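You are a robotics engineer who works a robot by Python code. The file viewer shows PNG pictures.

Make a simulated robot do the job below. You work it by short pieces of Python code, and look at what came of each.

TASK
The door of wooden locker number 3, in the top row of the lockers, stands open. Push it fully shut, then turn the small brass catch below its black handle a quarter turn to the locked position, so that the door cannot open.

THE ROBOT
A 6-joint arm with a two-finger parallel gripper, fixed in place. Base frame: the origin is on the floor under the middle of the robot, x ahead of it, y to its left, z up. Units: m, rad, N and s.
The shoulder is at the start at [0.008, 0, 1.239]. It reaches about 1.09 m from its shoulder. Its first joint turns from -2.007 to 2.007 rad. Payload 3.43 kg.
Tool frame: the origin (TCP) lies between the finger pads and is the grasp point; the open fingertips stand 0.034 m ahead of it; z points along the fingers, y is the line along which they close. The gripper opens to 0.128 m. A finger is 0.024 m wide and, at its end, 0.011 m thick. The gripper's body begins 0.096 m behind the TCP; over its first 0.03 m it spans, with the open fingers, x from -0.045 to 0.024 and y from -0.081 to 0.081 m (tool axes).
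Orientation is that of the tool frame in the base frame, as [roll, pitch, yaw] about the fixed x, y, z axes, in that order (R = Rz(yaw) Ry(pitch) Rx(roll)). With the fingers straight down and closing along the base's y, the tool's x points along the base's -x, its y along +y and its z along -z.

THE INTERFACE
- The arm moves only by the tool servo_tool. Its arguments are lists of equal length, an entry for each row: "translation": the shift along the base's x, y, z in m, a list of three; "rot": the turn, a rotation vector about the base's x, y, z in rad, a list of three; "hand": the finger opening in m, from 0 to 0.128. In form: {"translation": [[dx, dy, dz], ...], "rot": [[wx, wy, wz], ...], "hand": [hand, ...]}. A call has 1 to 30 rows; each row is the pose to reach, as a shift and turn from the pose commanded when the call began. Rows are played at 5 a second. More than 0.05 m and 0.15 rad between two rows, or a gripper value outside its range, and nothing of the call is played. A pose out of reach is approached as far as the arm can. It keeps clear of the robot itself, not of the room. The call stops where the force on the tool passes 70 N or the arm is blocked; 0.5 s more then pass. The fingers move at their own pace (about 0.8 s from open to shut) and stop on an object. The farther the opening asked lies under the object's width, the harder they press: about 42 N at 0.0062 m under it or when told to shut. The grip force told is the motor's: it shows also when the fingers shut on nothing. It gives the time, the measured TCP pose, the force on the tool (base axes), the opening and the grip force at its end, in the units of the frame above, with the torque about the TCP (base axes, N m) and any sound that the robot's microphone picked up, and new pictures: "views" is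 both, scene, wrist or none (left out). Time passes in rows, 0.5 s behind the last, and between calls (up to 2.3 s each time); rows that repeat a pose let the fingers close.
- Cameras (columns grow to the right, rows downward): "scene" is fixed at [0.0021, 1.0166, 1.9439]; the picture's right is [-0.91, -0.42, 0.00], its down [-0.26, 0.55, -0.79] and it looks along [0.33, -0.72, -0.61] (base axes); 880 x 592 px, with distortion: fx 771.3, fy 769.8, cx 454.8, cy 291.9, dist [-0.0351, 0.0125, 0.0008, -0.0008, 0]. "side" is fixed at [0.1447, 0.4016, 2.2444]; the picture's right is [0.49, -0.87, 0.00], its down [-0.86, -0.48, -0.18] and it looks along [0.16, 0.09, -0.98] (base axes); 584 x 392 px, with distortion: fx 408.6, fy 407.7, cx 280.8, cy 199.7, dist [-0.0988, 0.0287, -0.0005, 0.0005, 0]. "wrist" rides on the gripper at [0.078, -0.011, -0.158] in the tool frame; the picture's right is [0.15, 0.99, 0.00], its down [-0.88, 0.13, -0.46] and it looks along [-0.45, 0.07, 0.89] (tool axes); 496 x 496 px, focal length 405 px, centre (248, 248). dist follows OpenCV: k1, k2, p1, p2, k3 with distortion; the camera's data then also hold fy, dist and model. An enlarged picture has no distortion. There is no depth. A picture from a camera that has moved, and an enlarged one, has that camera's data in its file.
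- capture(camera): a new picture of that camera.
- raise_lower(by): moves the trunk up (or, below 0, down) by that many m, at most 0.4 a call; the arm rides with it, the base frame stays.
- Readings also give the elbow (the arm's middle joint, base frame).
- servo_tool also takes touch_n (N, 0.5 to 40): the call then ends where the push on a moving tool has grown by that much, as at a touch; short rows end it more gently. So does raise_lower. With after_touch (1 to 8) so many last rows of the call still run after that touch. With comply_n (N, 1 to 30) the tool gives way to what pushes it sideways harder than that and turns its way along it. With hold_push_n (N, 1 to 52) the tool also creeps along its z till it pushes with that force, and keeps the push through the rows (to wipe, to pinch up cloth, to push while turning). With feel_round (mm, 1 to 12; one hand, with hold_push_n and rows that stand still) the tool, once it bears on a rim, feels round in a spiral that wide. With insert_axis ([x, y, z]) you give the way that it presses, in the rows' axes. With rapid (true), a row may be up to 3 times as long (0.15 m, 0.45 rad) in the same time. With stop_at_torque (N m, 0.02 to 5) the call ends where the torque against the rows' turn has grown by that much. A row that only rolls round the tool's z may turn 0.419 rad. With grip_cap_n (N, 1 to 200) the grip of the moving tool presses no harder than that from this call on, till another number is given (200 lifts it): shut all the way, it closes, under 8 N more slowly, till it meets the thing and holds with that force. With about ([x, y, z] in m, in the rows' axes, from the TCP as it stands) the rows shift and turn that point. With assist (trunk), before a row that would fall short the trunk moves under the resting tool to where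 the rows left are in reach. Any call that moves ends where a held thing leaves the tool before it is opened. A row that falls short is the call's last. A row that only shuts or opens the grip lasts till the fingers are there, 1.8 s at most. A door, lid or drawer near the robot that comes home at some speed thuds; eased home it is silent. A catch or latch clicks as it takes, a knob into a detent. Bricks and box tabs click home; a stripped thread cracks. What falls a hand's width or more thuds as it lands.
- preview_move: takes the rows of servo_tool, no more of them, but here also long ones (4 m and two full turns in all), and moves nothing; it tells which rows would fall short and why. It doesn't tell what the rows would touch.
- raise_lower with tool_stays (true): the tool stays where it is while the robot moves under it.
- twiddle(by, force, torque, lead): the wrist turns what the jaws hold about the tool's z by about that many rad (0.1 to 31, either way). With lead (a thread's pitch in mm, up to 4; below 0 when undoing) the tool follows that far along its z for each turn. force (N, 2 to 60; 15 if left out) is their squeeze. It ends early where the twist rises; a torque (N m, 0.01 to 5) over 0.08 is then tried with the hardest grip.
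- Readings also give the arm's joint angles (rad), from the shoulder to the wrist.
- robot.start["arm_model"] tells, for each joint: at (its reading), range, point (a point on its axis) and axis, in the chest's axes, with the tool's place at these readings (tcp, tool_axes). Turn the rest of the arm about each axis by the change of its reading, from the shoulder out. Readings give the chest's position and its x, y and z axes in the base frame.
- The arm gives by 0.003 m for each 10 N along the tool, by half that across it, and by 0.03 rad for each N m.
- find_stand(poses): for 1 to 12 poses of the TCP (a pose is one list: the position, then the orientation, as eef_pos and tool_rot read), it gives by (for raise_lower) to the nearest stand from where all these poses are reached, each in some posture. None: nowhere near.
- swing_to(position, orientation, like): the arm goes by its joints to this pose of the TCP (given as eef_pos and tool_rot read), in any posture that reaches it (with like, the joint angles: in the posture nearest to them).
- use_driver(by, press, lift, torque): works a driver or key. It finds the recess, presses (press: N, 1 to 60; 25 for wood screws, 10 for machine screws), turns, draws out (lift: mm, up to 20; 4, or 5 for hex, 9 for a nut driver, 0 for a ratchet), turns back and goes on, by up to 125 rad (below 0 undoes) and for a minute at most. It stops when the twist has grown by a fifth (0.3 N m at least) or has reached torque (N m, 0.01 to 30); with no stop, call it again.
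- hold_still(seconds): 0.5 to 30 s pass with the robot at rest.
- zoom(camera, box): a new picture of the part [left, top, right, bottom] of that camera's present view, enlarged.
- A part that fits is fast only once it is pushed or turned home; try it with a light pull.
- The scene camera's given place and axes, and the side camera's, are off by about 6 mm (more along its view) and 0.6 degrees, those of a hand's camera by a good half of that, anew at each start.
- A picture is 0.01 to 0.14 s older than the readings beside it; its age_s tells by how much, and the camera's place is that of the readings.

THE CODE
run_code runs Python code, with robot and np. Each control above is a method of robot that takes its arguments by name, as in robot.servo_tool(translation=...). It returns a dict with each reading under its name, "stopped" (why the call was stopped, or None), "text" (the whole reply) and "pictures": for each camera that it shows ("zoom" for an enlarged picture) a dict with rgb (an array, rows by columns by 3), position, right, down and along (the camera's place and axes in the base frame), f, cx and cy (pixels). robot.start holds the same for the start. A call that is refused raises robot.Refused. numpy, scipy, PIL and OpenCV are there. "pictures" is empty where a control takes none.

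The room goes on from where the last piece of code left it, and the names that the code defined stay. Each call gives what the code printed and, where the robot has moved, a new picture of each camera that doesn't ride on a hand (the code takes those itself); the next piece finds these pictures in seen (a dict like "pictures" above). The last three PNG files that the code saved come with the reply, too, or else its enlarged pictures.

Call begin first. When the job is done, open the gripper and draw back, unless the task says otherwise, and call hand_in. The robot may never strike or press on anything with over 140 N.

Request:
begin()

```text
The code runs in /workdir/runs/start0.
time: 0.0
eef_pos: [0.043, 0.3896, 1.6252]
tool_rot: [3.139, -0.001, -3.141]
ft_force: [-0.3, 0.9, 0.1]
moment: [0.0, -0.01, 0.02]
width: 0.1284
grasp_force: 0.1
joint angles: [-1.482, -0.028, 0.0, 1.155, 0.0, 2.011, 1.482]
elbow: [0.0142, 0.0308, 1.6589]
trunk travel left (down, up): [-0.754, 0.036]
chest position: [0.0075, 0.0, 1.2388]
chest axes: [[1.0, -0.0002, 0.0], [0.0002, 1.0, -0.0001], [0.0, 0.0001, 1.0]]
at 0 s; pictures: scene, side
```

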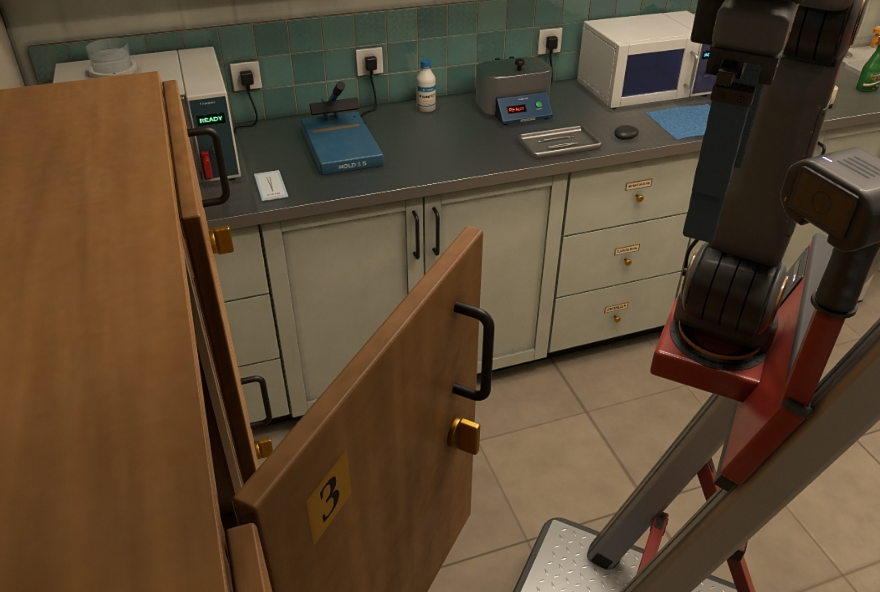

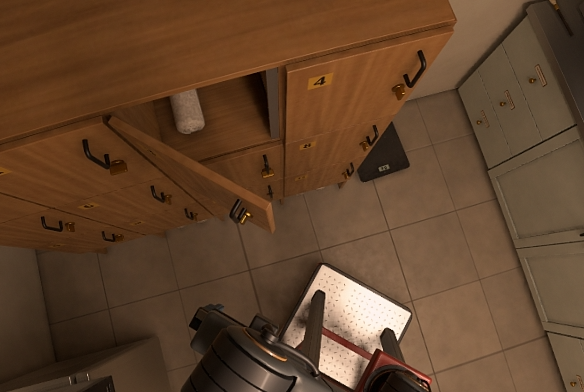

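```python
import json
for k,v in robot.start.items():
    if k!='pictures': print(k, v)
for k,p in robot.start['pictures'].items():
    print(k, {a:b for a,b in p.items() if a!='rgb'})
r=robot.capture(camera='wrist')
print(r['text'])
from PIL import Image
def save(p,name,s=1):
    im=Image.fromarray(p['rgb'])
    if s!=1: im=im.resize((int(im.width*s),int(im.height*s)),Image.LANCZOS)
    im.save(name)
save(r['pictures']['wrist'],'w.png')
z=robot.zoom(camera='side',box=[80,40,340,250]); save(z['pictures']['zoom'],'z1.png')
print({a:b for a,b in z['pictures']['zoom'].items() if a!='rgb'})
z=robot.zoom(camera='scene',box=[150,180,550,590]); save(z['pictures']['zoom'],'z2.png')
print({a:b for a,b in z['pictures']['zoom'].items() if a!='rgb'})
```

```text
stopped None
text time: 0.0
eef_pos: [0.043, 0.3896, 1.6252]
tool_rot: [3.139, -0.001, -3.141]
ft_force: [-0.3, 0.9, 0.1]
moment: [0.0, -0.01, 0.02]
width: 0.1284
grasp_force: 0.1
joint angles: [-1.482, -0.028, 0.0, 1.155, 0.0, 2.011, 1.482]
elbow: [0.0142, 0.0308, 1.6589]
trunk travel left (down, up): [-0.754, 0.036]
chest position: [0.0075, 0.0, 1.2388]
chest axes: [[1.0, -0.0002, 0.0], [0.0002, 1.0, -0.0001], [0.0, 0.0001, 1.0]]
time 0.0
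eef_pos [0.043, 0.3896, 1.6252]
tool_rot [3.139, -0.001, -3.141]
ft_force [-0.3, 0.9, 0.1]
moment [0.0, -0.01, 0.02]
width 0.1284
grasp_force 0.1
joint angles [-1.482, -0.028, 0.0, 1.155, 0.0, 2.011, 1.482]
elbow [0.0142, 0.0308, 1.6589]
trunk travel left (down, up) [-0.754, 0.036]
chest position [0.0075, 0.0, 1.2388]
chest axes [[1.0, -0.0002, 0.0], [0.0002, 1.0, -0.0001], [0.0, 0.0001, 1.0]]
arm_model {'at': [-1.48178, -0.0281, 0.0, 1.15593, -0.00017, 2.00992, 1.48178], 'range': [[-1.95477, 1.95477], [-0.31416, 2.70526], [0.0, 0.0], [0.03491, 2.56563], [-2.86234, 2.86234], [-2.00713, 2.00713], [-3.00197, 3.00197]], 'point': [[0.0, -0.0001, -0.0999], [0.0001, -0.0001, 0.0001], [-0.0003, -0.0036, 0.126], [0.0027, 0.029, 0.421], [0.0119, 0.1324, 0.5158], [0.0349, 0.3894, 0.6382], [0.0349, 0.3896, 0.5682]], 'axis': [[0.0, 0.0001, -1.0], [-0.996, 0.089, 0.0], [0.0, 0.0, 0.0], [-0.996, 0.089, 0.0], [0.0804, 0.8998, 0.4288], [-0.996, 0.089, -0.0001], [0.0004, 0.004, -1.0]], 'slides': [False, False, False, False, False, False, False], 'tcp': [0.035, 0.3904, 0.3872], 'tool_axes': [[-1.0, 0.0002, -0.0004], [0.0002, 1.0, 0.004], [0.0004, 0.004, -1.0]]}
scene {'position': array([0.0021, 1.0166, 1.9439]), 'right': array([-0.9079, -0.4192,  0.    ]), 'down': array([-0.2561,  0.5547, -0.7916]), 'along': array([ 0.3318, -0.7187, -0.611 ]), 'f': 771.3, 'cx': 454.8, 'cy': 291.9, 'fy': 769.8, 'dist': array([-0.0351,  0.0125,  0.0008, -0.0008,  0.    ]), 'model': 'radial', 'age_s': 0.029}
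wrist {'position': array([-0.036 ,  0.3785,  1.7845]), 'right': array([-0.1453,  0.9894,  0.0042]), 'down': array([0.8799, 0.1273, 0.4579]), 'along': array([ 0.4524,  0.0703, -0.889 ]), 'f': 405.1, 'cx': 248.0, 'cy': 248.0, 'age_s': 0.049}
side {'position': array([0.1447, 0.4016, 2.2444]), 'right': array([ 0.4867, -0.8736,  0.    ]), 'down': array([-0.8592, -0.4788, -0.1803]), 'along': array([ 0.1575,  0.0877, -0.9836]), 'f': 408.6, 'cx': 280.8, 'cy': 199.7, 'fy': 407.7, 'dist': array([-0.0988,  0.0287, -0.0005,  0.0005,  0.    ]), 'model': 'radial', 'age_s': 0.027}
taken
{'position': array([0.1447, 0.4016, 2.2444]), 'right': array([ 0.4867, -0.8736,  0.    ]), 'down': array([-0.8592, -0.4788, -0.1803]), 'along': array([ 0.1575,  0.0877, -0.9836]), 'f': 734.0, 'cx': 425.2, 'cy': 298.3, 'age_s': 0.027}
{'position': array([0.0021, 1.0166, 1.9439]), 'right': array([-0.9079, -0.4192,  0.    ]), 'down': array([-0.2561,  0.5547, -0.7916]), 'along': array([ 0.3318, -0.7187, -0.611 ]), 'f': 1093.1, 'cx': 589.7, 'cy': 159.9, 'age_s': 0.029}
at 0 s; pictures: w.png, z1.png, z2.png
```

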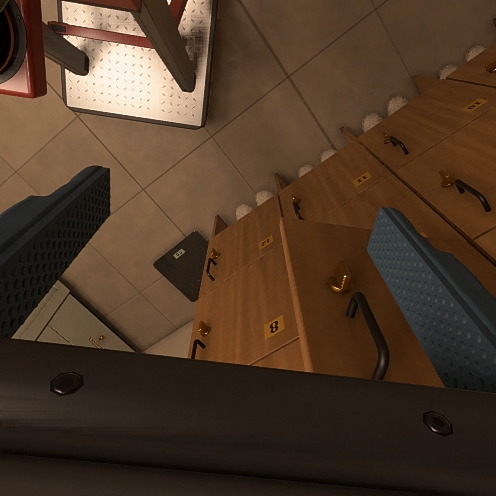

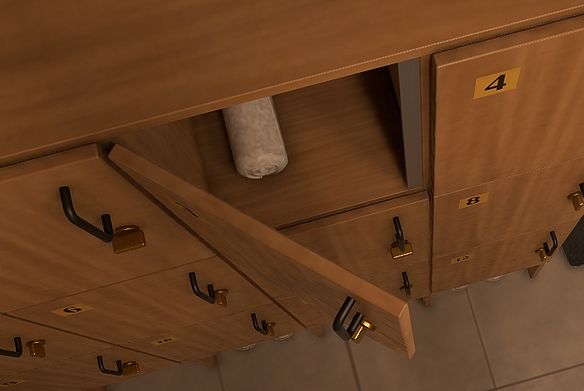

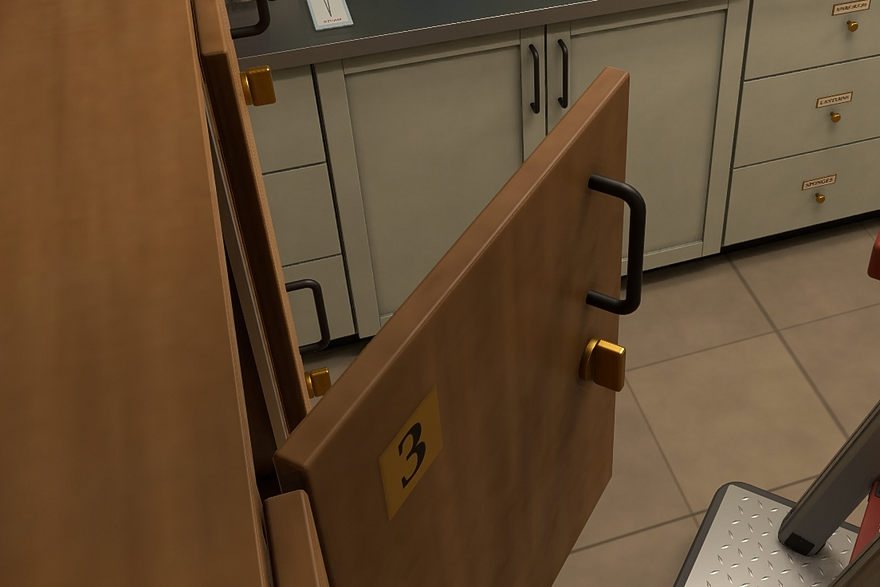

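```python
import cv2
def ray(p,u,v):
    fy=p.get('fy',p['f'])
    if 'dist' in p and p['dist'] is not None:
        K=np.array([[p['f'],0,p['cx']],[0,fy,p['cy']],[0,0,1]])
        x,y=cv2.undistortPoints(np.array([[[u,v]]],float),K,np.array(p['dist'],float))[0,0]
    else:
        x,y=(u-p['cx'])/p['f'],(v-p['cy'])/fy
    d=np.array(p['along'])+x*np.array(p['right'])+y*np.array(p['down'])
    return np.array(p['position']),d/np.linalg.norm(d)
def tri(*rays):
    A=np.zeros((3,3));b=np.zeros(3)
    for o,d in rays:
        M=np.eye(3)-np.outer(d,d);A+=M;b+=M@o
    X=np.linalg.solve(A,b)
    return X,[float(np.linalg.norm(np.cross(X-o,d))) for o,d in rays]
def proj(p,X):
    d=np.array(X)-p['position']; z=d@p['along']; x=d@p['right']/z; y=d@p['down']/z
    if 'dist' in p:
        k1,k2,p1,p2,k3=p['dist'];r2=x*x+y*y;s=1+k1*r2+k2*r2*r2
        x,y=x*s+2*p1*x*y+p2*(r2+2*x*x),y*s+p1*(r2+2*y*y)+2*p2*x*y
    return np.array([p['cx']+p['f']*x,p['cy']+p.get('fy',p['f'])*y])
Z={}
def zm(cam,box,name):
    p=robot.zoom(camera=cam,box=box)['pictures']['zoom'];Z[name]=p;save(p,name+'.png');return p
zm('side',[200,170,300,240],'a1')
zm('side',[70,100,190,190],'a2')
zm('side',[250,20,450,160],'a3')
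```

```text
at 0 s; pictures: a1.png, a2.png, a3.png
```

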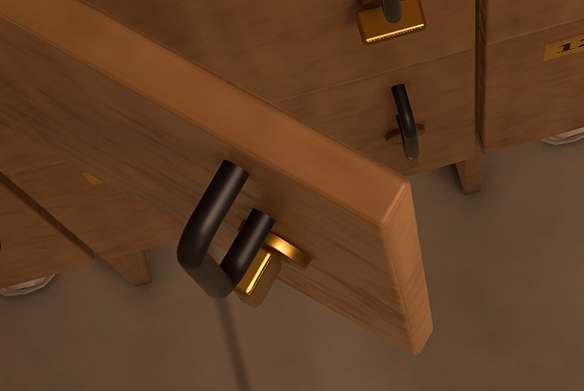

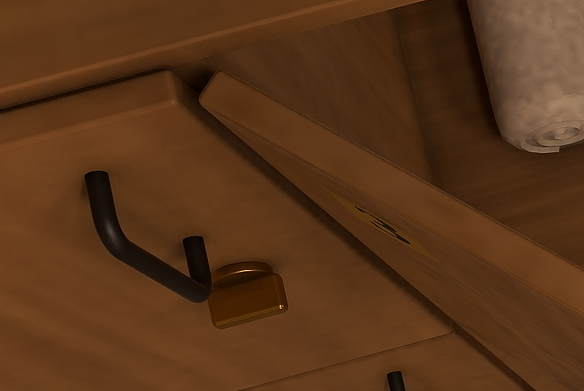

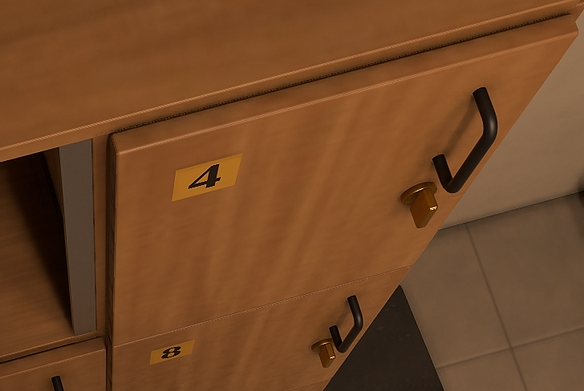

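```python
zm('scene',[400,210,560,470],'b1')
zm('scene',[190,440,370,592],'b2')
zm('scene',[130,60,310,280],'b3')
```

```text
at 0 s; pictures: b1.png, b2.png, b3.png
```

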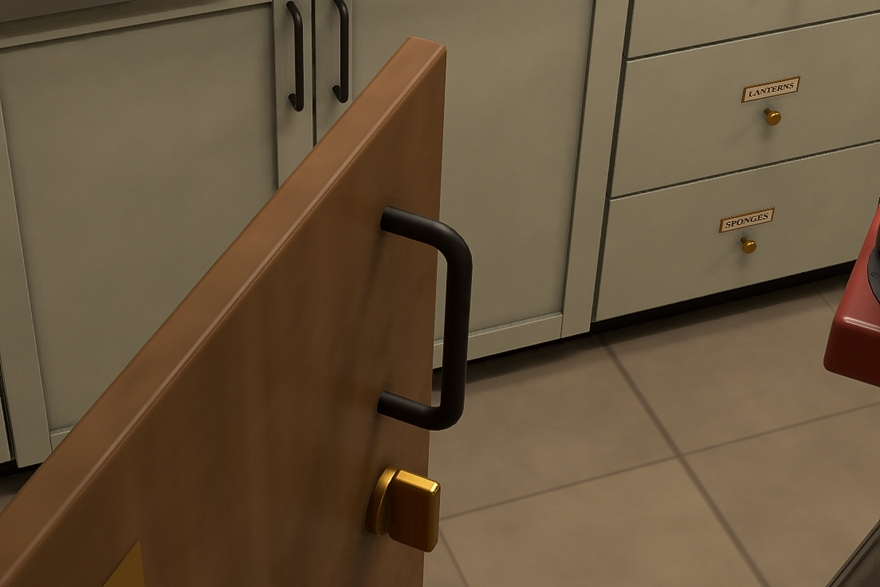

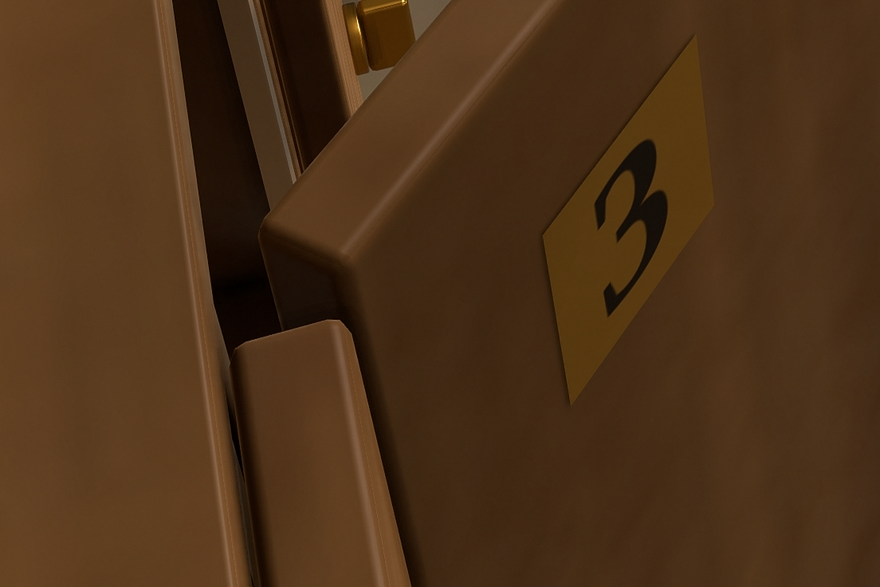

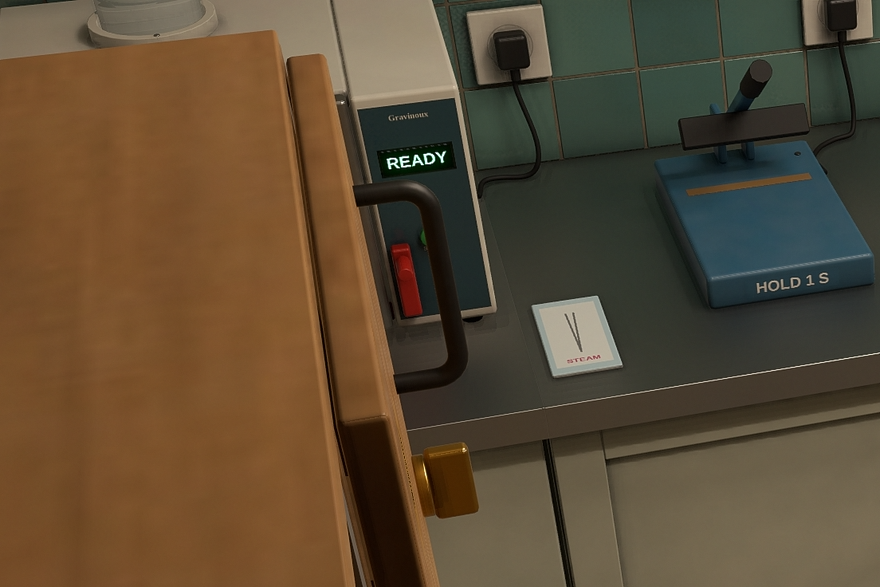

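```python
np.set_printoptions(precision=4,suppress=True)
P={}
def T(name,*obs):
    X,e=tri(*[ray(Z[n],u,v) for n,u,v in obs]);P[name]=X;print(name,X,np.round(e,4))
T('free_top_front',('a1',383,224),('b1',445,48))
T('free_top_back',('a1',408,180),('b1',410,38))
T('hinge_top_front',('a2',200,100),('b2',345,262))
T('hinge_top_back',('a2',216,72),('b2',262,228))
T('h_top_root',('a1',236,168),('b1',385,219))
T('h_bot_root',('a1',262,216),('b1',383,403))
T('d2_top_front',('a2',176,103),('b2',345,326))
T('d2_top_back',('a2',168,70),('b2',236,350))
T('d4_hinge_top_front',('a3',117,152),('b3',386,420))
T('d4_free_top_front',('a3',577,32),('b3',323,56))
T('d4_h_top',('a3',480,92),('b3',356,196))
T('d4_h_bot',('a3',439,159),('b3',396,383))
T('d4_catch_top_out',('a3',433,204),('b3',466,446))
T('catch_top_out',('a1',246,293),('b1',437,487))
T('catch_top_in',('a1',270,252),('b1',398,472))
```

```text
free_top_front [0.2255 0.475  1.5617] [0.0007 0.0007]
free_top_back [0.241  0.475  1.5623] [0.0008 0.0008]
hinge_top_front [0.2293 0.8064 1.5578] [0.0022 0.0022]
hinge_top_back [0.2435 0.8072 1.5591] [0.003 0.003]
h_top_root [0.2249 0.5315 1.5147] [0.0003 0.0003]
h_bot_root [0.2252 0.5321 1.4133] [0.0005 0.0005]
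d2_top_front [0.2232 0.8153 1.5562] [0.002 0.002]
d2_top_back [0.2344 0.8263 1.5573] [0.0027 0.0027]
d4_hinge_top_front [0.4667 0.5679 1.5654] [0.0018 0.0018]
d4_free_top_front [0.6927 0.336  1.5724] [0.0021 0.0021]
d4_h_top [0.6543 0.3727 1.5254] [0.0027 0.0027]
d4_h_bot [0.6562 0.3721 1.4248] [0.0033 0.0033]
d4_catch_top_out [0.6387 0.356  1.3846] [0.0004 0.0004]
catch_top_out [0.2003 0.5293 1.3692] [0.0005 0.0005]
catch_top_in [0.2189 0.5292 1.3701] [0.0008 0.0008]
at 0 s; pictures: none, as the robot has not moved
```

```python
from scipy.spatial.transform import Rotation as Rot
from scipy.optimize import least_squares
Z['scene0']=robot.start['pictures']['scene'];Z['side0']=robot.start['pictures']['side']
T('free_bot_front',('a1',418,353),('scene0',471,517))
AM=robot.start['arm_model']
q0=np.array(AM['at']);pts=np.array(AM['point']);axs=np.array(AM['axis']);rng=np.array(AM['range'])
chest=np.array([0.0075,0,1.2388])
def fk(q,full=False):
    R=np.eye(3);t=np.zeros(3);J=[]
    for i in range(7):
        J.append(R@pts[i]+t+chest)
        if i==2: continue
        a=axs[i]/np.linalg.norm(axs[i]);Ri=Rot.from_rotvec(a*(q[i]-q0[i])).as_matrix()
        ti=pts[i]-Ri@pts[i]
        t=R@ti+t;R=R@Ri
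    p=R@np.array(AM['tcp'])+t+chest;Rt=R@np.array(AM['tool_axes']).T
    return (p,Rt,J) if full else (p,Rt)
def Rtool(head,roll=0,pitch=0):
    # head: heading of tool z (deg); roll 0: camera below
    R0=np.array([[0,0,1],[0,1,0],[-1,0,0]],float)
    return Rot.from_euler('z',head,degrees=True).as_matrix()@Rot.from_euler('y',pitch,degrees=True).as_matrix()@R0@Rot.from_euler('z',roll,degrees=True).as_matrix()
idx=[0,1,3,4,5,6]
def ik(p,R,qi):
    def f(x):
        q=np.zeros(7);q[idx]=x;pp,RR=fk(q)
        return np.r_[pp-p,0.3*Rot.from_matrix(RR@R.T).as_rotvec()]
    s=least_squares(f,np.clip(np.array(qi)[idx],rng[idx,0]+1e-3,rng[idx,1]-1e-3),bounds=(rng[idx,0],rng[idx,1]))
    q=np.zeros(7);q[idx]=s.x;return q,np.linalg.norm(s.fun)
for p,h in [((0.10,0.57,1.32),25),((0.19,0.6,1.32),25),((0.34,0.63,1.32),45),((0.30,0.49,1.355),44.4),((0.39,0.575,1.355),44.4)]:
    for qi in ([-1.4,0.3,0,1.8,0.8,-1,0],[-1.4,0.3,0,1.8,-2,1,0],[-1.4,0.3,0,1.8,2,1,0],[-1.4,0.3,0,1.8,-0.8,-1,0]):
        q,e=ik(np.array(p),Rtool(h),qi)
        if e<1e-3: print(p,h,q)
```

```text
free_bot_front [0.2299 0.4749 1.1356] [0. 0.]
(0.1, 0.57, 1.32) 25 [-1.8539  0.3553  0.      2.0981  1.452  -1.4736 -0.6827]
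(0.1, 0.57, 1.32) 25 [-1.8542  0.3557  0.      2.098  -1.6895  1.4738  2.4592]
(0.1, 0.57, 1.32) 25 [-1.8539  0.3553  0.      2.0981  1.452  -1.4736 -0.6827]
(0.1, 0.57, 1.32) 25 [-1.8539  0.3553  0.      2.0981  1.452  -1.4736 -0.6827]
(0.19, 0.6, 1.32) 25 [-1.6616  0.3781  0.      2.0611  1.3026 -1.3501 -0.6729]
(0.19, 0.6, 1.32) 25 [-1.6619  0.3785  0.      2.061  -1.8389  1.3503  2.4691]
(0.19, 0.6, 1.32) 25 [-1.6616  0.3781  0.      2.0611  1.3026 -1.3501 -0.6729]
(0.19, 0.6, 1.32) 25 [-1.6616  0.3781  0.      2.0611  1.3026 -1.3501 -0.6729]
(0.34, 0.63, 1.32) 45 [-1.2408  0.3469  0.      2.1116  0.5632 -0.9679 -0.344 ]
(0.34, 0.63, 1.32) 45 [-1.241   0.3472  0.      2.1119 -2.5786  0.9685  2.798 ]
(0.34, 0.63, 1.32) 45 [-1.2408  0.3469  0.      2.1116  0.5632 -0.9679 -0.344 ]
(0.34, 0.63, 1.32) 45 [-1.2408  0.3469  0.      2.1116  0.5632 -0.9679 -0.344 ]
(0.3, 0.49, 1.355) 44.4 [-1.2253  0.0004  0.      2.4715  0.5526 -0.9776 -0.3322]
(0.3, 0.49, 1.355) 44.4 [-1.2256  0.0007  0.      2.4719 -2.5891  0.9783  2.8099]
(0.3, 0.49, 1.355) 44.4 [-1.2253  0.0004  0.      2.4715  0.5526 -0.9776 -0.3322]
(0.3, 0.49, 1.355) 44.4 [-1.2253  0.0004  0.      2.4715  0.5526 -0.9776 -0.3322]
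(0.39, 0.575, 1.355) 44.4 [-1.1003  0.2294  0.      2.1754  0.4274 -0.8805 -0.2825]
(0.39, 0.575, 1.355) 44.4 [-1.1005  0.2297  0.      2.1758 -2.7144  0.8811  2.8595]
(0.39, 0.575, 1.355) 44.4 [-1.1003  0.2294  0.      2.1754  0.4274 -0.8805 -0.2825]
(0.39, 0.575, 1.355) 44.4 [-1.1003  0.2294  0.      2.1754  0.4274 -0.8805 -0.2825]
at 0 s; pictures: none, as the robot has not moved
```

```python
def rpy(R): return Rot.from_matrix(R).as_euler('xyz').tolist()
for p,h in [((0.08,0.60,1.66),60),((0.08,0.58,1.55),50),((0.06,0.62,1.50),60)]:
    q1,e=ik(np.array(p),Rtool(h),[-1.5,0.1,0,1.8,0.8,-1,0]);print(p,q1,e)
    for s in np.linspace(0,1,9):
        q=q0+(q1-q0)*s;pp,R,J=fk(q,True)
        print('  ',np.round(s,2),'tip',pp+0.034*R[:,2],'cam',pp+R@[0.078,-0.011,-0.158],'wrist',J[5],'elb',J[3])
zm('side',[0,250,300,392],'c1')
```

```text
(0.08, 0.6, 1.66) [-1.7081 -0.1822  0.      1.8492  1.4483 -0.6668 -1.4155] 7.100552581652229e-09
   0.0 tip [0.0425 0.3905 1.592 ] cam [-0.0356  0.3788  1.7839] wrist [0.0424 0.3894 1.877 ] elb [0.0102 0.029  1.6598]
   0.12 tip [-0.0147  0.4735  1.5824] cam [-0.0497  0.3786  1.7636] wrist [0.0317 0.3959 1.8526] elb [0.0089 0.021  1.6603]
   0.25 tip [-0.0731  0.5442  1.5997] cam [-0.0598  0.3886  1.7363] wrist [0.0206 0.4004 1.8272] elb [0.008  0.0129 1.6606]
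   0.38 tip [-0.1144  0.6006  1.6372] cam [-0.0695  0.4109  1.7082] wrist [0.0093 0.4028 1.8009] elb [0.0076 0.0048 1.6608]
   0.5 tip [-0.1256  0.6429  1.6815] cam [-0.0759  0.4414  1.6846] wrist [-0.0022  0.4031  1.7738] elb [ 0.0077 -0.0034  1.6608]
   0.62 tip [-0.102   0.6706  1.7167] cam [-0.0718  0.4718  1.6655] wrist [-0.0135  0.4012  1.746 ] elb [ 0.0082 -0.0115  1.6607]
   0.75 tip [-0.0483  0.681   1.7285] cam [-0.0525  0.491   1.6451] wrist [-0.0246  0.3972  1.7177] elb [ 0.0092 -0.0195  1.6604]
   0.88 tip [0.0234 0.6691 1.7091] cam [-0.0213  0.4885  1.6173] wrist [-0.0353  0.3909  1.689 ] elb [ 0.0106 -0.0276  1.6599]
   1.0 tip [0.097  0.6294 1.66  ] cam [0.0105 0.4577 1.582 ] wrist [-0.0454  0.3825  1.66  ] elb [ 0.0125 -0.0355  1.6593]
(0.08, 0.58, 1.55) [-1.7958 -0.1199  0.      2.0539  1.3084 -0.9715 -1.1265] 3.4649023285151646e-12
   0.0 tip [0.0425 0.3905 1.592 ] cam [-0.0356  0.3788  1.7839] wrist [0.0424 0.3894 1.877 ] elb [0.0102 0.029  1.6598]
   0.12 tip [-0.0146  0.4842  1.5692] cam [-0.0537  0.391   1.7504] wrist [0.0278 0.4056 1.8398] elb [0.0088 0.0243 1.6601]
   0.25 tip [-0.0738  0.5633  1.5714] cam [-0.07    0.4096  1.7108] wrist [0.012  0.4174 1.8007] elb [0.0078 0.0195 1.6604]
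   0.38 tip [-0.115   0.6261  1.5916] cam [-0.0857  0.4361  1.6698] wrist [-0.0046  0.4245  1.7602] elb [0.0072 0.0146 1.6606]
   0.5 tip [-0.1246  0.6721  1.6164] cam [-0.0965  0.467   1.6313] wrist [-0.0215  0.4268  1.7186] elb [0.0069 0.0098 1.6607]
   0.62 tip [-0.0984  0.699   1.6309] cam [-0.0952  0.4947  1.5948] wrist [-0.0381  0.4242  1.6763] elb [0.0071 0.0049 1.6608]
   0.75 tip [-0.0424  0.7013  1.6243] cam [-0.0773  0.5082  1.5568] wrist [-0.054   0.4167  1.6338] elb [0.0076 0.0001 1.6608]
   0.88 tip [0.03   0.6719 1.5947] cam [-0.0461  0.4962  1.5146] wrist [-0.0685  0.4045  1.5916] elb [ 0.0084 -0.0047  1.6608]
   1.0 tip [0.1019 0.606  1.55  ] cam [-0.0131  0.4519  1.472 ] wrist [-0.0812  0.3876  1.55  ] elb [ 0.0097 -0.0093  1.6607]
(0.06, 0.62, 1.5) [-1.75   -0.0528  0.      2.1111  1.0658 -0.8308 -0.8842] 2.494179573298417e-14
   0.0 tip [0.0425 0.3905 1.592 ] cam [-0.0356  0.3788  1.7839] wrist [0.0424 0.3894 1.877 ] elb [0.0102 0.029  1.6598]
   0.12 tip [-0.0034  0.4815  1.5594] cam [-0.0499  0.3971  1.7432] wrist [0.0305 0.4118 1.8336] elb [0.0091 0.0278 1.6599]
   0.25 tip [-0.0524  0.5601  1.5448] cam [-0.0627  0.4186  1.6963] wrist [0.017  0.4286 1.7879] elb [0.0082 0.0265 1.66  ]
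   0.38 tip [-0.0895  0.6247  1.5444] cam [-0.0749  0.4446  1.6464] wrist [0.0025 0.4395 1.7404] elb [0.0073 0.0252 1.6601]
   0.5 tip [-0.1035  0.6742  1.5502] cam [-0.0837  0.4731  1.5973] wrist [-0.0124  0.4443  1.6919] elb [0.0065 0.0239 1.6601]
   0.62 tip [-0.0892  0.7063  1.5532] cam [-0.0838  0.4988  1.5505] wrist [-0.0273  0.4429  1.6429] elb [0.0058 0.0226 1.6602]
   0.75 tip [-0.0485  0.7162  1.5461] cam [-0.0704  0.5139  1.5055] wrist [-0.0415  0.4354  1.5942] elb [0.0052 0.0212 1.6603]
   0.88 tip [0.0109 0.6986 1.527 ] cam [-0.0435  0.5092  1.462 ] wrist [-0.0543  0.4219  1.5463] elb [0.0047 0.0198 1.6603]
   1.0 tip [0.077  0.6494 1.5   ] cam [-0.0095  0.4777  1.422 ] wrist [-0.0654  0.4025  1.5   ] elb [0.0042 0.0184 1.6604]
at 0 s; pictures: c1.png
```

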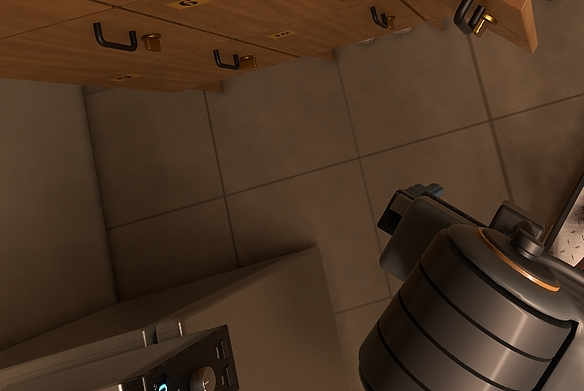

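```python
def st(r):
    print('t',r['time'],'stopped',r['stopped'],'pos',r['eef_pos'],'rot',r['tool_rot'],'F',r['ft_force'],'M',r['moment'],'w',r['width'],'g',r['grasp_force'],'q',r['joint angles'])
    for k in r:
        if k not in ('time','stopped','eef_pos','tool_rot','ft_force','moment','width','grasp_force','joint angles','text','pictures','elbow','trunk travel left (down, up)','chest position','chest axes'): print('  ',k,r[k])
r=robot.servo_tool(translation=[[0,0,0]],rot=[[0,0,0]],hand=[0.04]);st(r)
R1=Rtool(60);q1,e=ik(np.array([0.06,0.62,1.50]),R1,[-1.5,0.1,0,1.8,0.8,-1,0])
r=robot.swing_to(position=[0.06,0.62,1.50],orientation=rpy(R1),like=q1.tolist());print(r['text'])
Z['w1']=robot.capture(camera='wrist')['pictures']['wrist'];save(Z['w1'],'w1.png')
```

```text
t 0.9 stopped None pos [0.0432, 0.3928, 1.6253] rot [3.139, 0.001, -3.141] F [0.0, -0.1, 0.2] M [0.03, -0.03, 0.0] w 0.0396 g 0.1 q [-1.482, -0.028, 0.0, 1.155, 0.0, 2.009, 1.484]
   mean force [0.16, -0.34, -0.06]
   joints allow a turn about the tool's z of [1.396, -4.363]
solution.py:74: UserWarning: Gimbal lock detected. Setting third angle to zero since it is not possible to uniquely determine all angles.
Traceback (most recent call last):
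  File "code7", line 7, in <module>
    r=robot.swing_to(position=[0.06,0.62,1.50],orientation=rpy(R1),like=q1.tolist());print(r['text'])
Refused: it found no way there; nothing moved
at 1 s; pictures: scene, side
```

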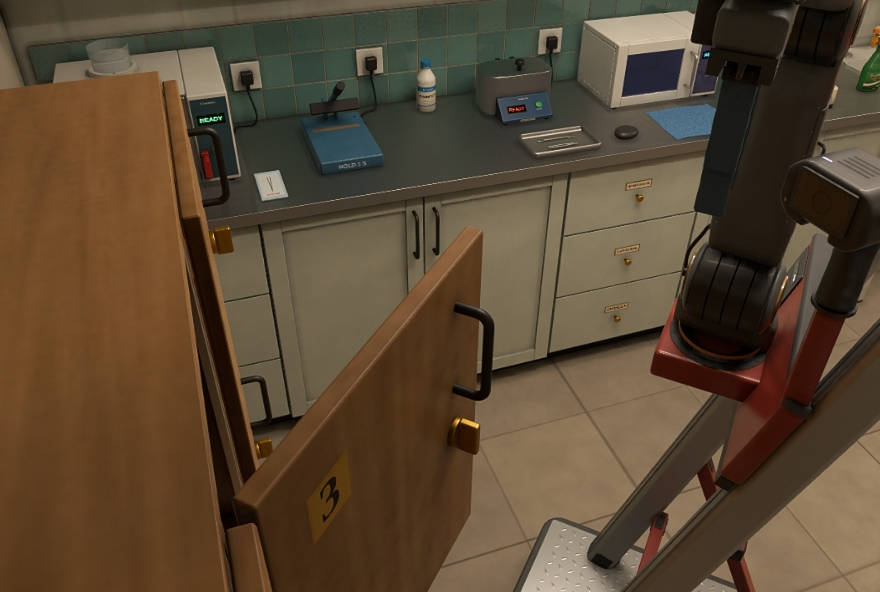

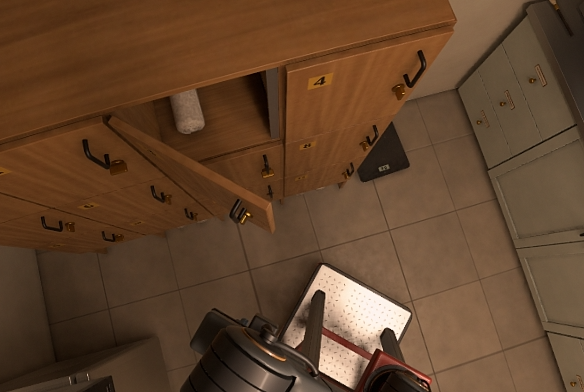

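```python
import warnings;warnings.filterwarnings('ignore')
def pose(r): return np.array(r['eef_pos']),Rot.from_euler('xyz',r['tool_rot']).as_matrix()
qA=np.array(r['joint angles'])
qB=np.array([-1.62,-0.05,0,2.0,0,-0.55,0.0])
print(fk(qA)[0],pose(r)[0])
pA,RA=fk(qA)
tr=[];ro=[]
for s in np.linspace(0,1,25)[1:]:
    pp,R,J=fk(qA+(qB-qA)*s,True)
    tr.append((pp-pA).tolist());ro.append(Rot.from_matrix(R@RA.T).as_rotvec().tolist())
    print(np.round(s,2),pp,pp+R@[0.078,-0.011,-0.158],np.array(ro[-1]))
pv=robot.preview_move(translation=tr,rot=ro,hand=[0.04]*len(tr));print(pv['text'])
```

```text
[0.0424 0.3907 1.6263] [0.0432 0.3928 1.6253]
0.04 [0.0422 0.4158 1.6146] [-0.0359  0.3875  1.7703] [ 0.0718 -0.0088  0.0675]
0.08 [0.0417 0.4404 1.6039] [-0.0359  0.3958  1.7561] [ 0.1432 -0.0216  0.1349]
0.12 [0.0409 0.4643 1.5943] [-0.0358  0.404   1.7414] [ 0.2141 -0.0385  0.2018]
0.17 [0.0397 0.4876 1.5858] [-0.0355  0.412   1.7265] [ 0.2843 -0.0593  0.2682]
0.21 [0.0382 0.5099 1.5783] [-0.035   0.4199  1.7113] [ 0.3538 -0.0843  0.3339]
0.25 [0.0365 0.5314 1.5719] [-0.0344  0.4277  1.696 ] [ 0.4225 -0.1132  0.3986]
0.29 [0.0344 0.5518 1.5665] [-0.0336  0.4355  1.6805] [ 0.4903 -0.1462  0.4622]
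0.33 [0.032  0.5711 1.562 ] [-0.0326  0.4432  1.6651] [ 0.557  -0.1832  0.5245]
0.38 [0.0294 0.5892 1.5586] [-0.0316  0.4508  1.6498] [ 0.6226 -0.2242  0.5852]
0.42 [0.0265 0.606  1.5561] [-0.0304  0.4585  1.6347] [ 0.687  -0.2693  0.6443]
0.46 [0.0234 0.6214 1.5545] [-0.0291  0.466   1.6198] [ 0.75   -0.3185  0.7014]
0.5 [0.0201 0.6353 1.5536] [-0.0277  0.4734  1.6053] [ 0.8114 -0.3716  0.7564]
0.54 [0.0167 0.6478 1.5536] [-0.0262  0.4807  1.5912] [ 0.8712 -0.4288  0.8089]
0.58 [0.013  0.6586 1.5543] [-0.0247  0.4877  1.5777] [ 0.9293 -0.4901  0.8589]
0.62 [0.0093 0.6679 1.5557] [-0.0231  0.4945  1.5647] [ 0.9853 -0.5553  0.9059]
0.67 [0.0054 0.6754 1.5576] [-0.0214  0.501   1.5524] [ 1.0392 -0.6245  0.9499]
0.71 [0.0015 0.6812 1.5601] [-0.0197  0.507   1.5408] [ 1.0907 -0.6976  0.9904]
0.75 [-0.0025  0.6853  1.563 ] [-0.018   0.5126  1.53  ] [ 1.1398 -0.7746  1.0272]
0.79 [-0.0065  0.6876  1.5663] [-0.0163  0.5175  1.52  ] [ 1.186  -0.8554  1.06  ]
0.83 [-0.0105  0.6881  1.5699] [-0.0146  0.5218  1.5108] [ 1.2294 -0.9398  1.0885]
0.88 [-0.0144  0.6867  1.5737] [-0.0128  0.5253  1.5024] [ 1.2695 -1.0278  1.1125]
0.92 [-0.0182  0.6836  1.5777] [-0.0111  0.5279  1.4948] [ 1.3061 -1.1192  1.1315]
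0.96 [-0.022   0.6786  1.5817] [-0.0093  0.5295  1.488 ] [ 1.339  -1.2137  1.1453]
1.0 [-0.0255  0.6718  1.5857] [-0.0076  0.5301  1.482 ] [ 1.3679 -1.3112  1.1535]
every row is in reach
at 1 s; pictures: scene, side
```

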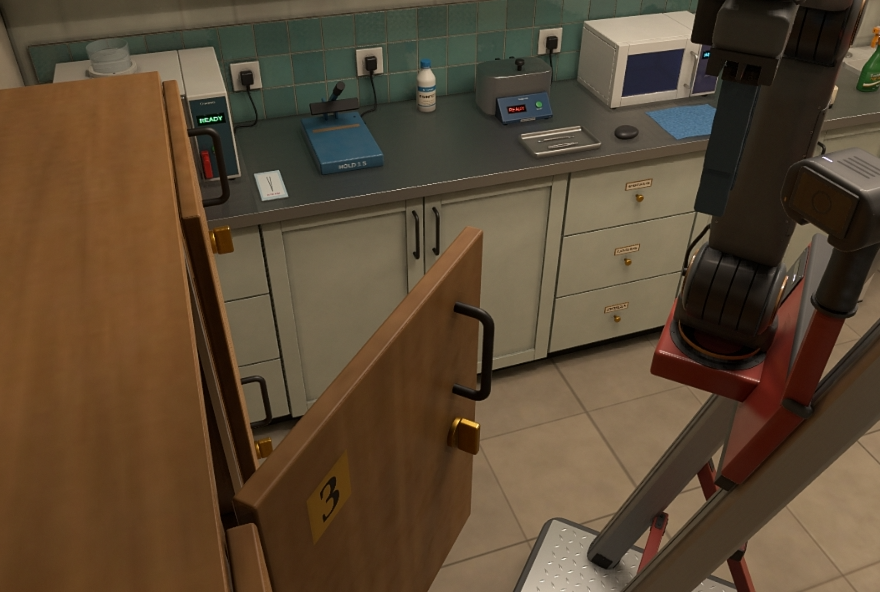

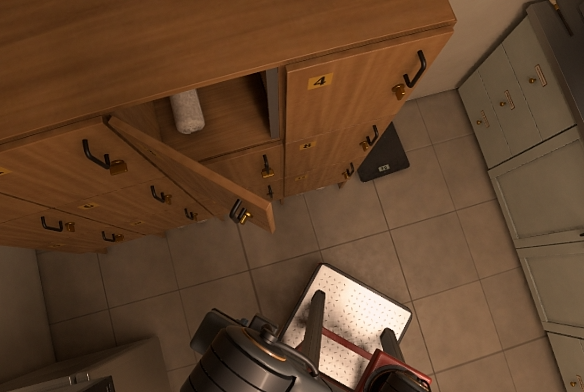

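```python
r=robot.servo_tool(translation=tr,rot=ro,hand=[0.04]*len(tr),views='wrist');st(r)
Z['w1']=r['pictures']['wrist'];save(Z['w1'],'w1.png')
```

```text
t 6.2 stopped None pos [-0.0261, 0.6714, 1.5854] rot [0.008, 1.398, 1.623] F [0.5, -0.3, -0.1] M [0.0, 0.02, 0.0] w 0.0396 g 0.1 q [-1.621, -0.051, 0.0, 2.002, 0.005, -0.553, -0.003]
   joints allow a turn about the tool's z of [2.967, -2.967]
at 6 s; pictures: scene, side, w1.png
```

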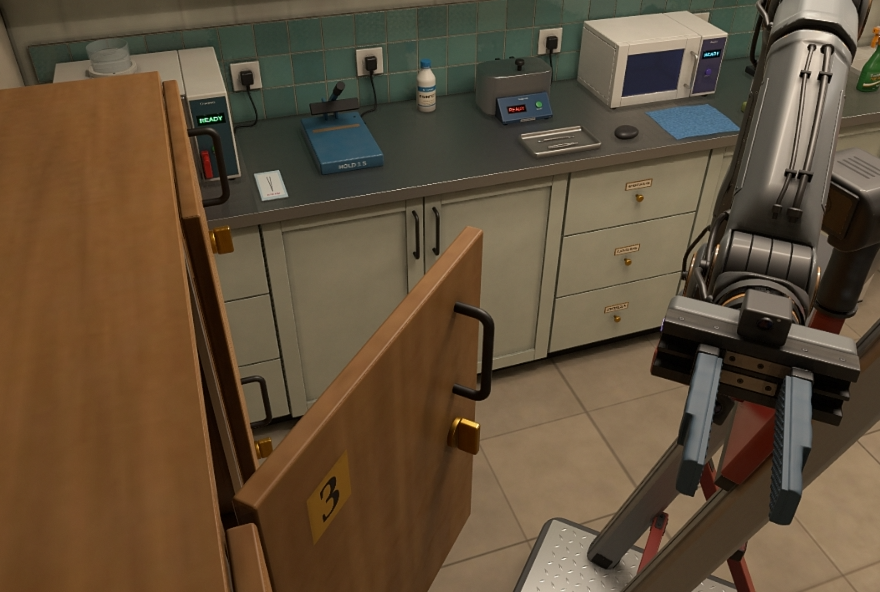

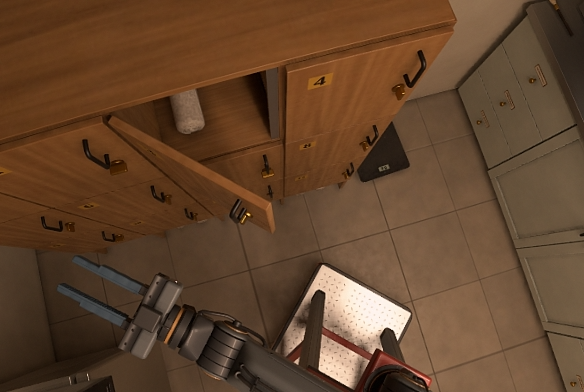

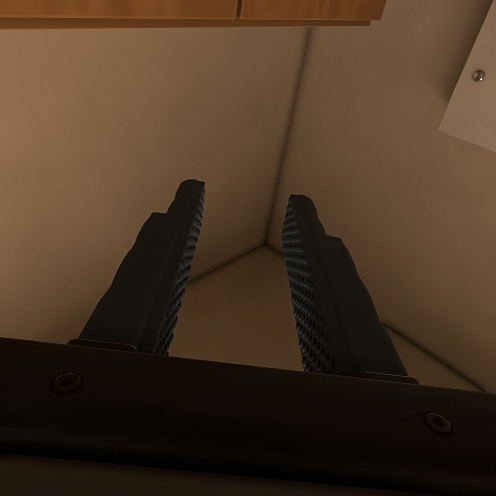

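```python
cmd={'p':None,'R':None}
def cur():
    return pose(r)
def rows_to(p0,R0,p1,R1,step=0.03,rstep=0.1,n=None):
    dv=Rot.from_matrix(R1@R0.T).as_rotvec();dp=np.array(p1)-p0
    if n is None: n=int(max(1,np.ceil(np.linalg.norm(dp)/step),np.ceil(np.linalg.norm(dv)/rstep)))
    return [(dp*(i+1)/n).tolist() for i in range(n)],[(dv*(i+1)/n).tolist() for i in range(n)]
def go(p1,R1,hand,step=0.03,rstep=0.1,prev=False,**kw):
    global r
    p0,R0=cur();tr,ro=rows_to(p0,R0,p1,R1,step,rstep)
    if prev:
        q=np.array(r['joint angles'])
        for t_,w_ in zip(tr,ro):
            q,e=ik(p0+t_,Rot.from_rotvec(w_).as_matrix()@R0,q);print(q,round(e,4))
        print(robot.preview_move(translation=tr,rot=ro,hand=[hand]*len(tr))['text']);return
    r=robot.servo_tool(translation=tr,rot=ro,hand=[hand]*len(tr),**kw);st(r);return r
go([0.115,0.57,1.30],Rtool(28),0.0,prev=True)
```

```text
[-1.6534 -0.0539  0.      2.057   0.2327 -0.6058 -0.205 ] 0.0
[-1.6829 -0.0489  0.      2.1033  0.414  -0.6765 -0.3534] 0.0
[-1.7117 -0.0355  0.      2.1413  0.5642 -0.7593 -0.4629] 0.0
[-1.7387 -0.0138  0.      2.1711  0.6899 -0.8483 -0.54  ] 0.0
[-1.7631  0.0155  0.      2.1931  0.7981 -0.9391 -0.5916] 0.0
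[-1.7842  0.0517  0.      2.2074  0.8943 -1.028  -0.6236] 0.0
[-1.8012  0.0939  0.      2.2144  0.9826 -1.1125 -0.6407] 0.0
[-1.8138  0.1412  0.      2.2145  1.0657 -1.1909 -0.6465] 0.0
[-1.8218  0.1927  0.      2.2081  1.1456 -1.2622 -0.6441] 0.0
[-1.8251  0.2473  0.      2.1957  1.2232 -1.3259 -0.636 ] 0.0
[-1.8238  0.3044  0.      2.1777  1.2991 -1.3818 -0.6242] 0.0
[-1.818   0.3631  0.      2.1546  1.3734 -1.4305 -0.6103] 0.0
would fall short: row 1, 2, 3, 4, 5, 6, 7, 8, 9, 10, 11, 12 (row 1: the arm would meet the robot's body; short by 0.024 m and 0.087 rad; the last pose is in reach with the trunk moved by -0.25 m; with assist the robot looks for a place from which the rows are in reach)
at 6 s; pictures: scene, side
```

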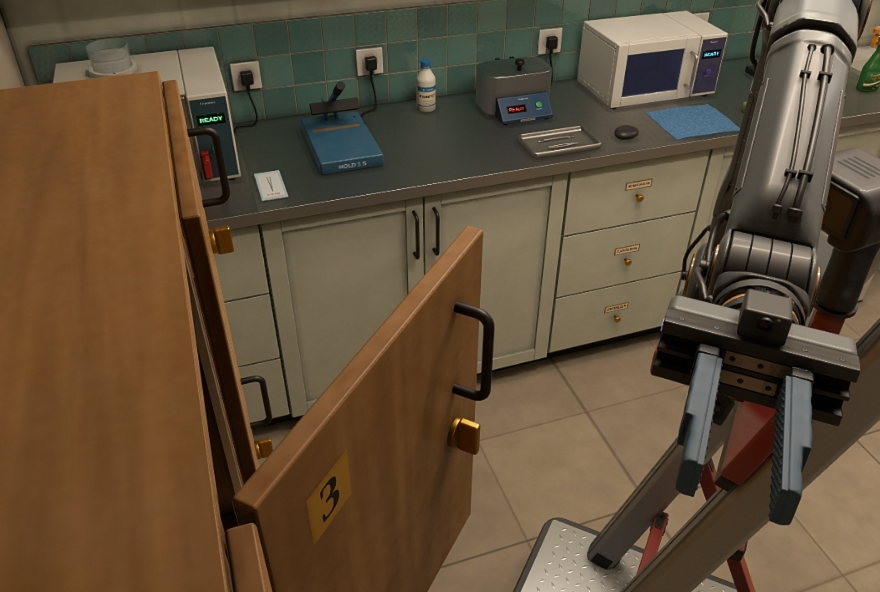

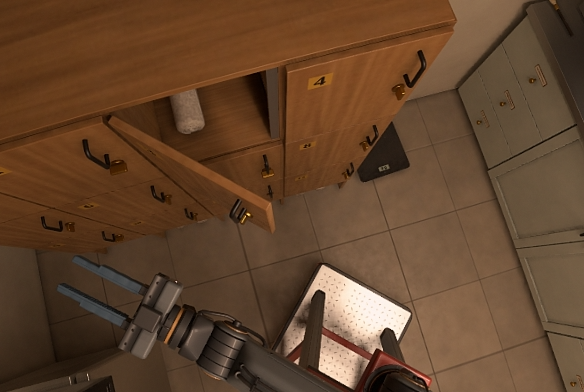

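```python
poses=[]
for p,h,ro_ in [((0.115,0.57,1.30),28,0),((0.19,0.6,1.30),28,0),((0.34,0.63,1.30),44.4,0),((0.32,0.51,1.355),44.4,0),((0.39,0.575,1.355),44.4,0),((0.39,0.575,1.355),44.4,95),((0.39,0.575,1.355),44.4,-95)]:
    ps=list(p)+rpy(Rtool(h,ro_));poses.append(ps)
    print(p,h,ro_,robot.find_stand(poses=[ps])['text'])
print(robot.find_stand(poses=poses)['text'])
p0,R0=cur()
for d in ([0,0.02,0],[0,-0.02,0],[0,0,-0.02],[0,0,0.02],[0.02,0,0],[-0.02,0,0],[0,0.06,-0.1],[0.05,0.03,-0.2]):
    q,e=ik(p0+d,R0,r['joint angles'])
    print(d,q,robot.preview_move(translation=[d],rot=[[0,0,0]],hand=[0.04])['text'])
```

```text
(0.115, 0.57, 1.3) 28 0 by: None
(0.19, 0.6, 1.3) 28 0 by: -0.3
(0.34, 0.63, 1.3) 44.4 0 by: 0.0
(0.32, 0.51, 1.355) 44.4 0 by: 0.0
(0.39, 0.575, 1.355) 44.4 0 by: 0.0
(0.39, 0.575, 1.355) 44.4 95 by: 0.0
(0.39, 0.575, 1.355) 44.4 -95 by: 0.0
by: None
[0, 0.02, 0] [-1.6219 -0.0037  0.      1.9523  0.0132 -0.5504 -0.0112] every row is in reach
[0, -0.02, 0] [-1.6269 -0.0973  0.      2.0504  0.0225 -0.555  -0.0199] would fall short: row 1 (row 1: the arm would meet the robot's body; short by 0.013 m and 0.0 rad; the last pose is in reach with the trunk moved by -0.05 m; with assist the robot looks for a place from which the rows are in reach)
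[0, 0, -0.02] [-1.6243 -0.0354  0.      2.0362  0.0163 -0.6027 -0.0138] would fall short: row 1 (row 1: the arm would meet the robot's body; short by 0.015 m and 0.0 rad; the last pose is in reach with the trunk moved by -0.05 m; with assist the robot looks for a place from which the rows are in reach)
[0, 0, 0.02] [-1.6243 -0.0627  0.      1.9661  0.0191 -0.5053 -0.0171] every row is in reach
[0.02, 0, 0] [-1.5773 -0.0516  0.      2.0037 -0.0704 -0.5551  0.0676] every row is in reach
[-0.02, 0, 0] [-1.6711 -0.0467  0.      1.9984  0.105  -0.5563 -0.0976] would fall short: row 1 (row 1: the arm would meet the robot's body; short by 0.012 m and 0.0 rad; the last pose is in reach with the trunk moved by -0.05 m; with assist the robot looks for a place from which the rows are in reach)
[0, 0.06, -0.1] [-1.6177  0.1781  0.      1.9911  0.0039 -0.771  -0.002 ] would fall short: row 1 (row 1: the arm would meet the robot's body; short by 0.103 m and 0.0 rad; the last pose is in reach with the trunk moved by -0.05 m; with assist the robot looks for a place from which the rows are in reach)
[0.05, 0.03, -0.2] [-1.5109  0.2653  0.      2.1642 -0.1192 -1.0354  0.0802] would fall short: row 1 (row 1: the arm would meet the robot's body; short by 0.199 m and 0.0 rad; the last pose is in reach with the trunk moved by -0.2 m; with assist the robot looks for a place from which the rows are in reach)
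at 6 s; pictures: scene, side
```

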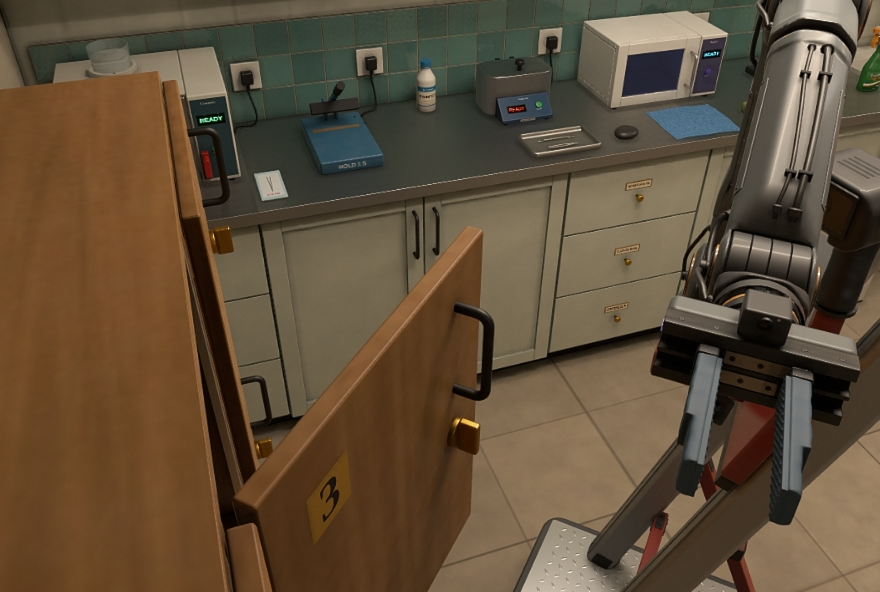

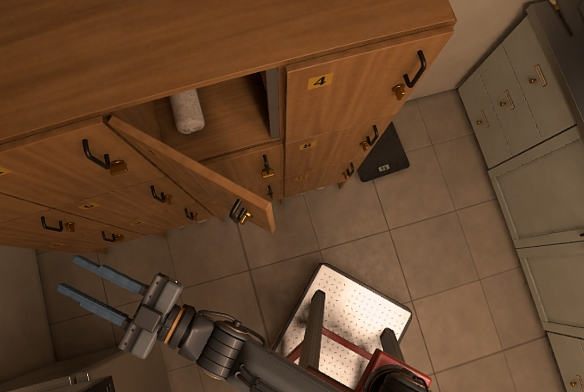

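```python
for p,h in [((0.13,0.56,1.28),45),((0.15,0.58,1.28),45),((0.20,0.60,1.28),45),((0.15,0.60,1.28),38),((0.20,0.61,1.28),38),((0.15,0.60,1.28),30),((0.13,0.62,1.28),55),((0.27,0.60,1.28),45)]:
    ps=list(p)+rpy(Rtool(h))
    print(p,h,robot.find_stand(poses=[ps])['text'])
    for dz in (0,0.25,0.3):
        print('    ',dz,ik(np.array(p)+[0,0,dz],Rtool(h),[-1.5,0.1,0,1.8,0.8,-1,-0.5])[0])
```

```text
(0.13, 0.56, 1.28) 45 by: None
     0 [-1.7135  0.2748  0.      2.3796  0.9862 -1.2862 -0.4014]
     0.25 [-1.7134 -0.1327  0.      2.1157  1.2794 -0.9892 -1.0712]
     0.3 [-1.7134 -0.1638  0.      2.0227  1.3612 -0.9584 -1.2165]
(0.15, 0.58, 1.28) 45 by: -0.4
     0 [-1.6574  0.3029  0.      2.3326  0.937  -1.2535 -0.4016]
     0.25 [-1.6573 -0.0908  0.      2.0745  1.2457 -0.9405 -1.0515]
     0.3 [-1.6573 -0.1217  0.      1.9826  1.335  -0.9064 -1.1994]
(0.2, 0.6, 1.28) 45 by: -0.3
     0 [-1.5352  0.3328  0.      2.2817  0.8227 -1.1937 -0.3779]
     0.25 [-1.5351 -0.0468  0.      2.029   1.1652 -0.8354 -1.0016]
     0.3 [-1.5351 -0.0772  0.      1.9381  1.2728 -0.7935 -1.1582]
(0.15, 0.6, 1.28) 38 by: -0.3
     0 [-1.6942  0.3744  0.      2.2098  1.1004 -1.2953 -0.4913]
     0.25 [-1.6942  0.0137  0.      1.9635  1.3383 -1.079  -1.1062]
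     0.3 [-1.6942 -0.0159  0.      1.8737  1.4028 -1.0552 -1.2397]
(0.2, 0.61, 1.28) 38 by: -0.3
     0 [-1.5824  0.385   0.      2.1912  0.9985 -1.2398 -0.4675]
     0.25 [-1.5823  0.0289  0.      1.9464  1.2792 -0.9792 -1.0772]
     0.3 [-1.5823 -0.0004  0.      1.8568  1.3592 -0.9495 -1.2174]
(0.15, 0.6, 1.28) 30 by: -0.3
     0 [-1.7273  0.425   0.      2.1206  1.2626 -1.3678 -0.5647]
     0.25 [-1.7272  0.0858  0.      1.8804  1.4238 -1.233  -1.1507]
     0.3 [-1.7272  0.0576  0.      1.7914  1.4656 -1.2183 -1.2742]
(0.13, 0.62, 1.28) 55 by: -0.3
     0 [-1.6225  0.3204  0.      2.303   0.7318 -1.1694 -0.3376]
     0.25 [-1.6224 -0.0651  0.      2.0481  1.0964 -0.7633 -0.9531]
     0.3 [-1.6224 -0.0957  0.      1.9568  1.2192 -0.7142 -1.119 ]
(0.27, 0.6, 1.28) 45 by: 0.0
     0 [-1.3723  0.3459  0.      2.2592  0.6585 -1.131  -0.3184]
     0.25 [-1.3721 -0.0276  0.      2.0087  1.0306 -0.7017 -0.9054]
     0.3 [-1.3721 -0.0578  0.      1.9182  1.1653 -0.6465 -1.0776]
at 6 s; pictures: scene, side
```

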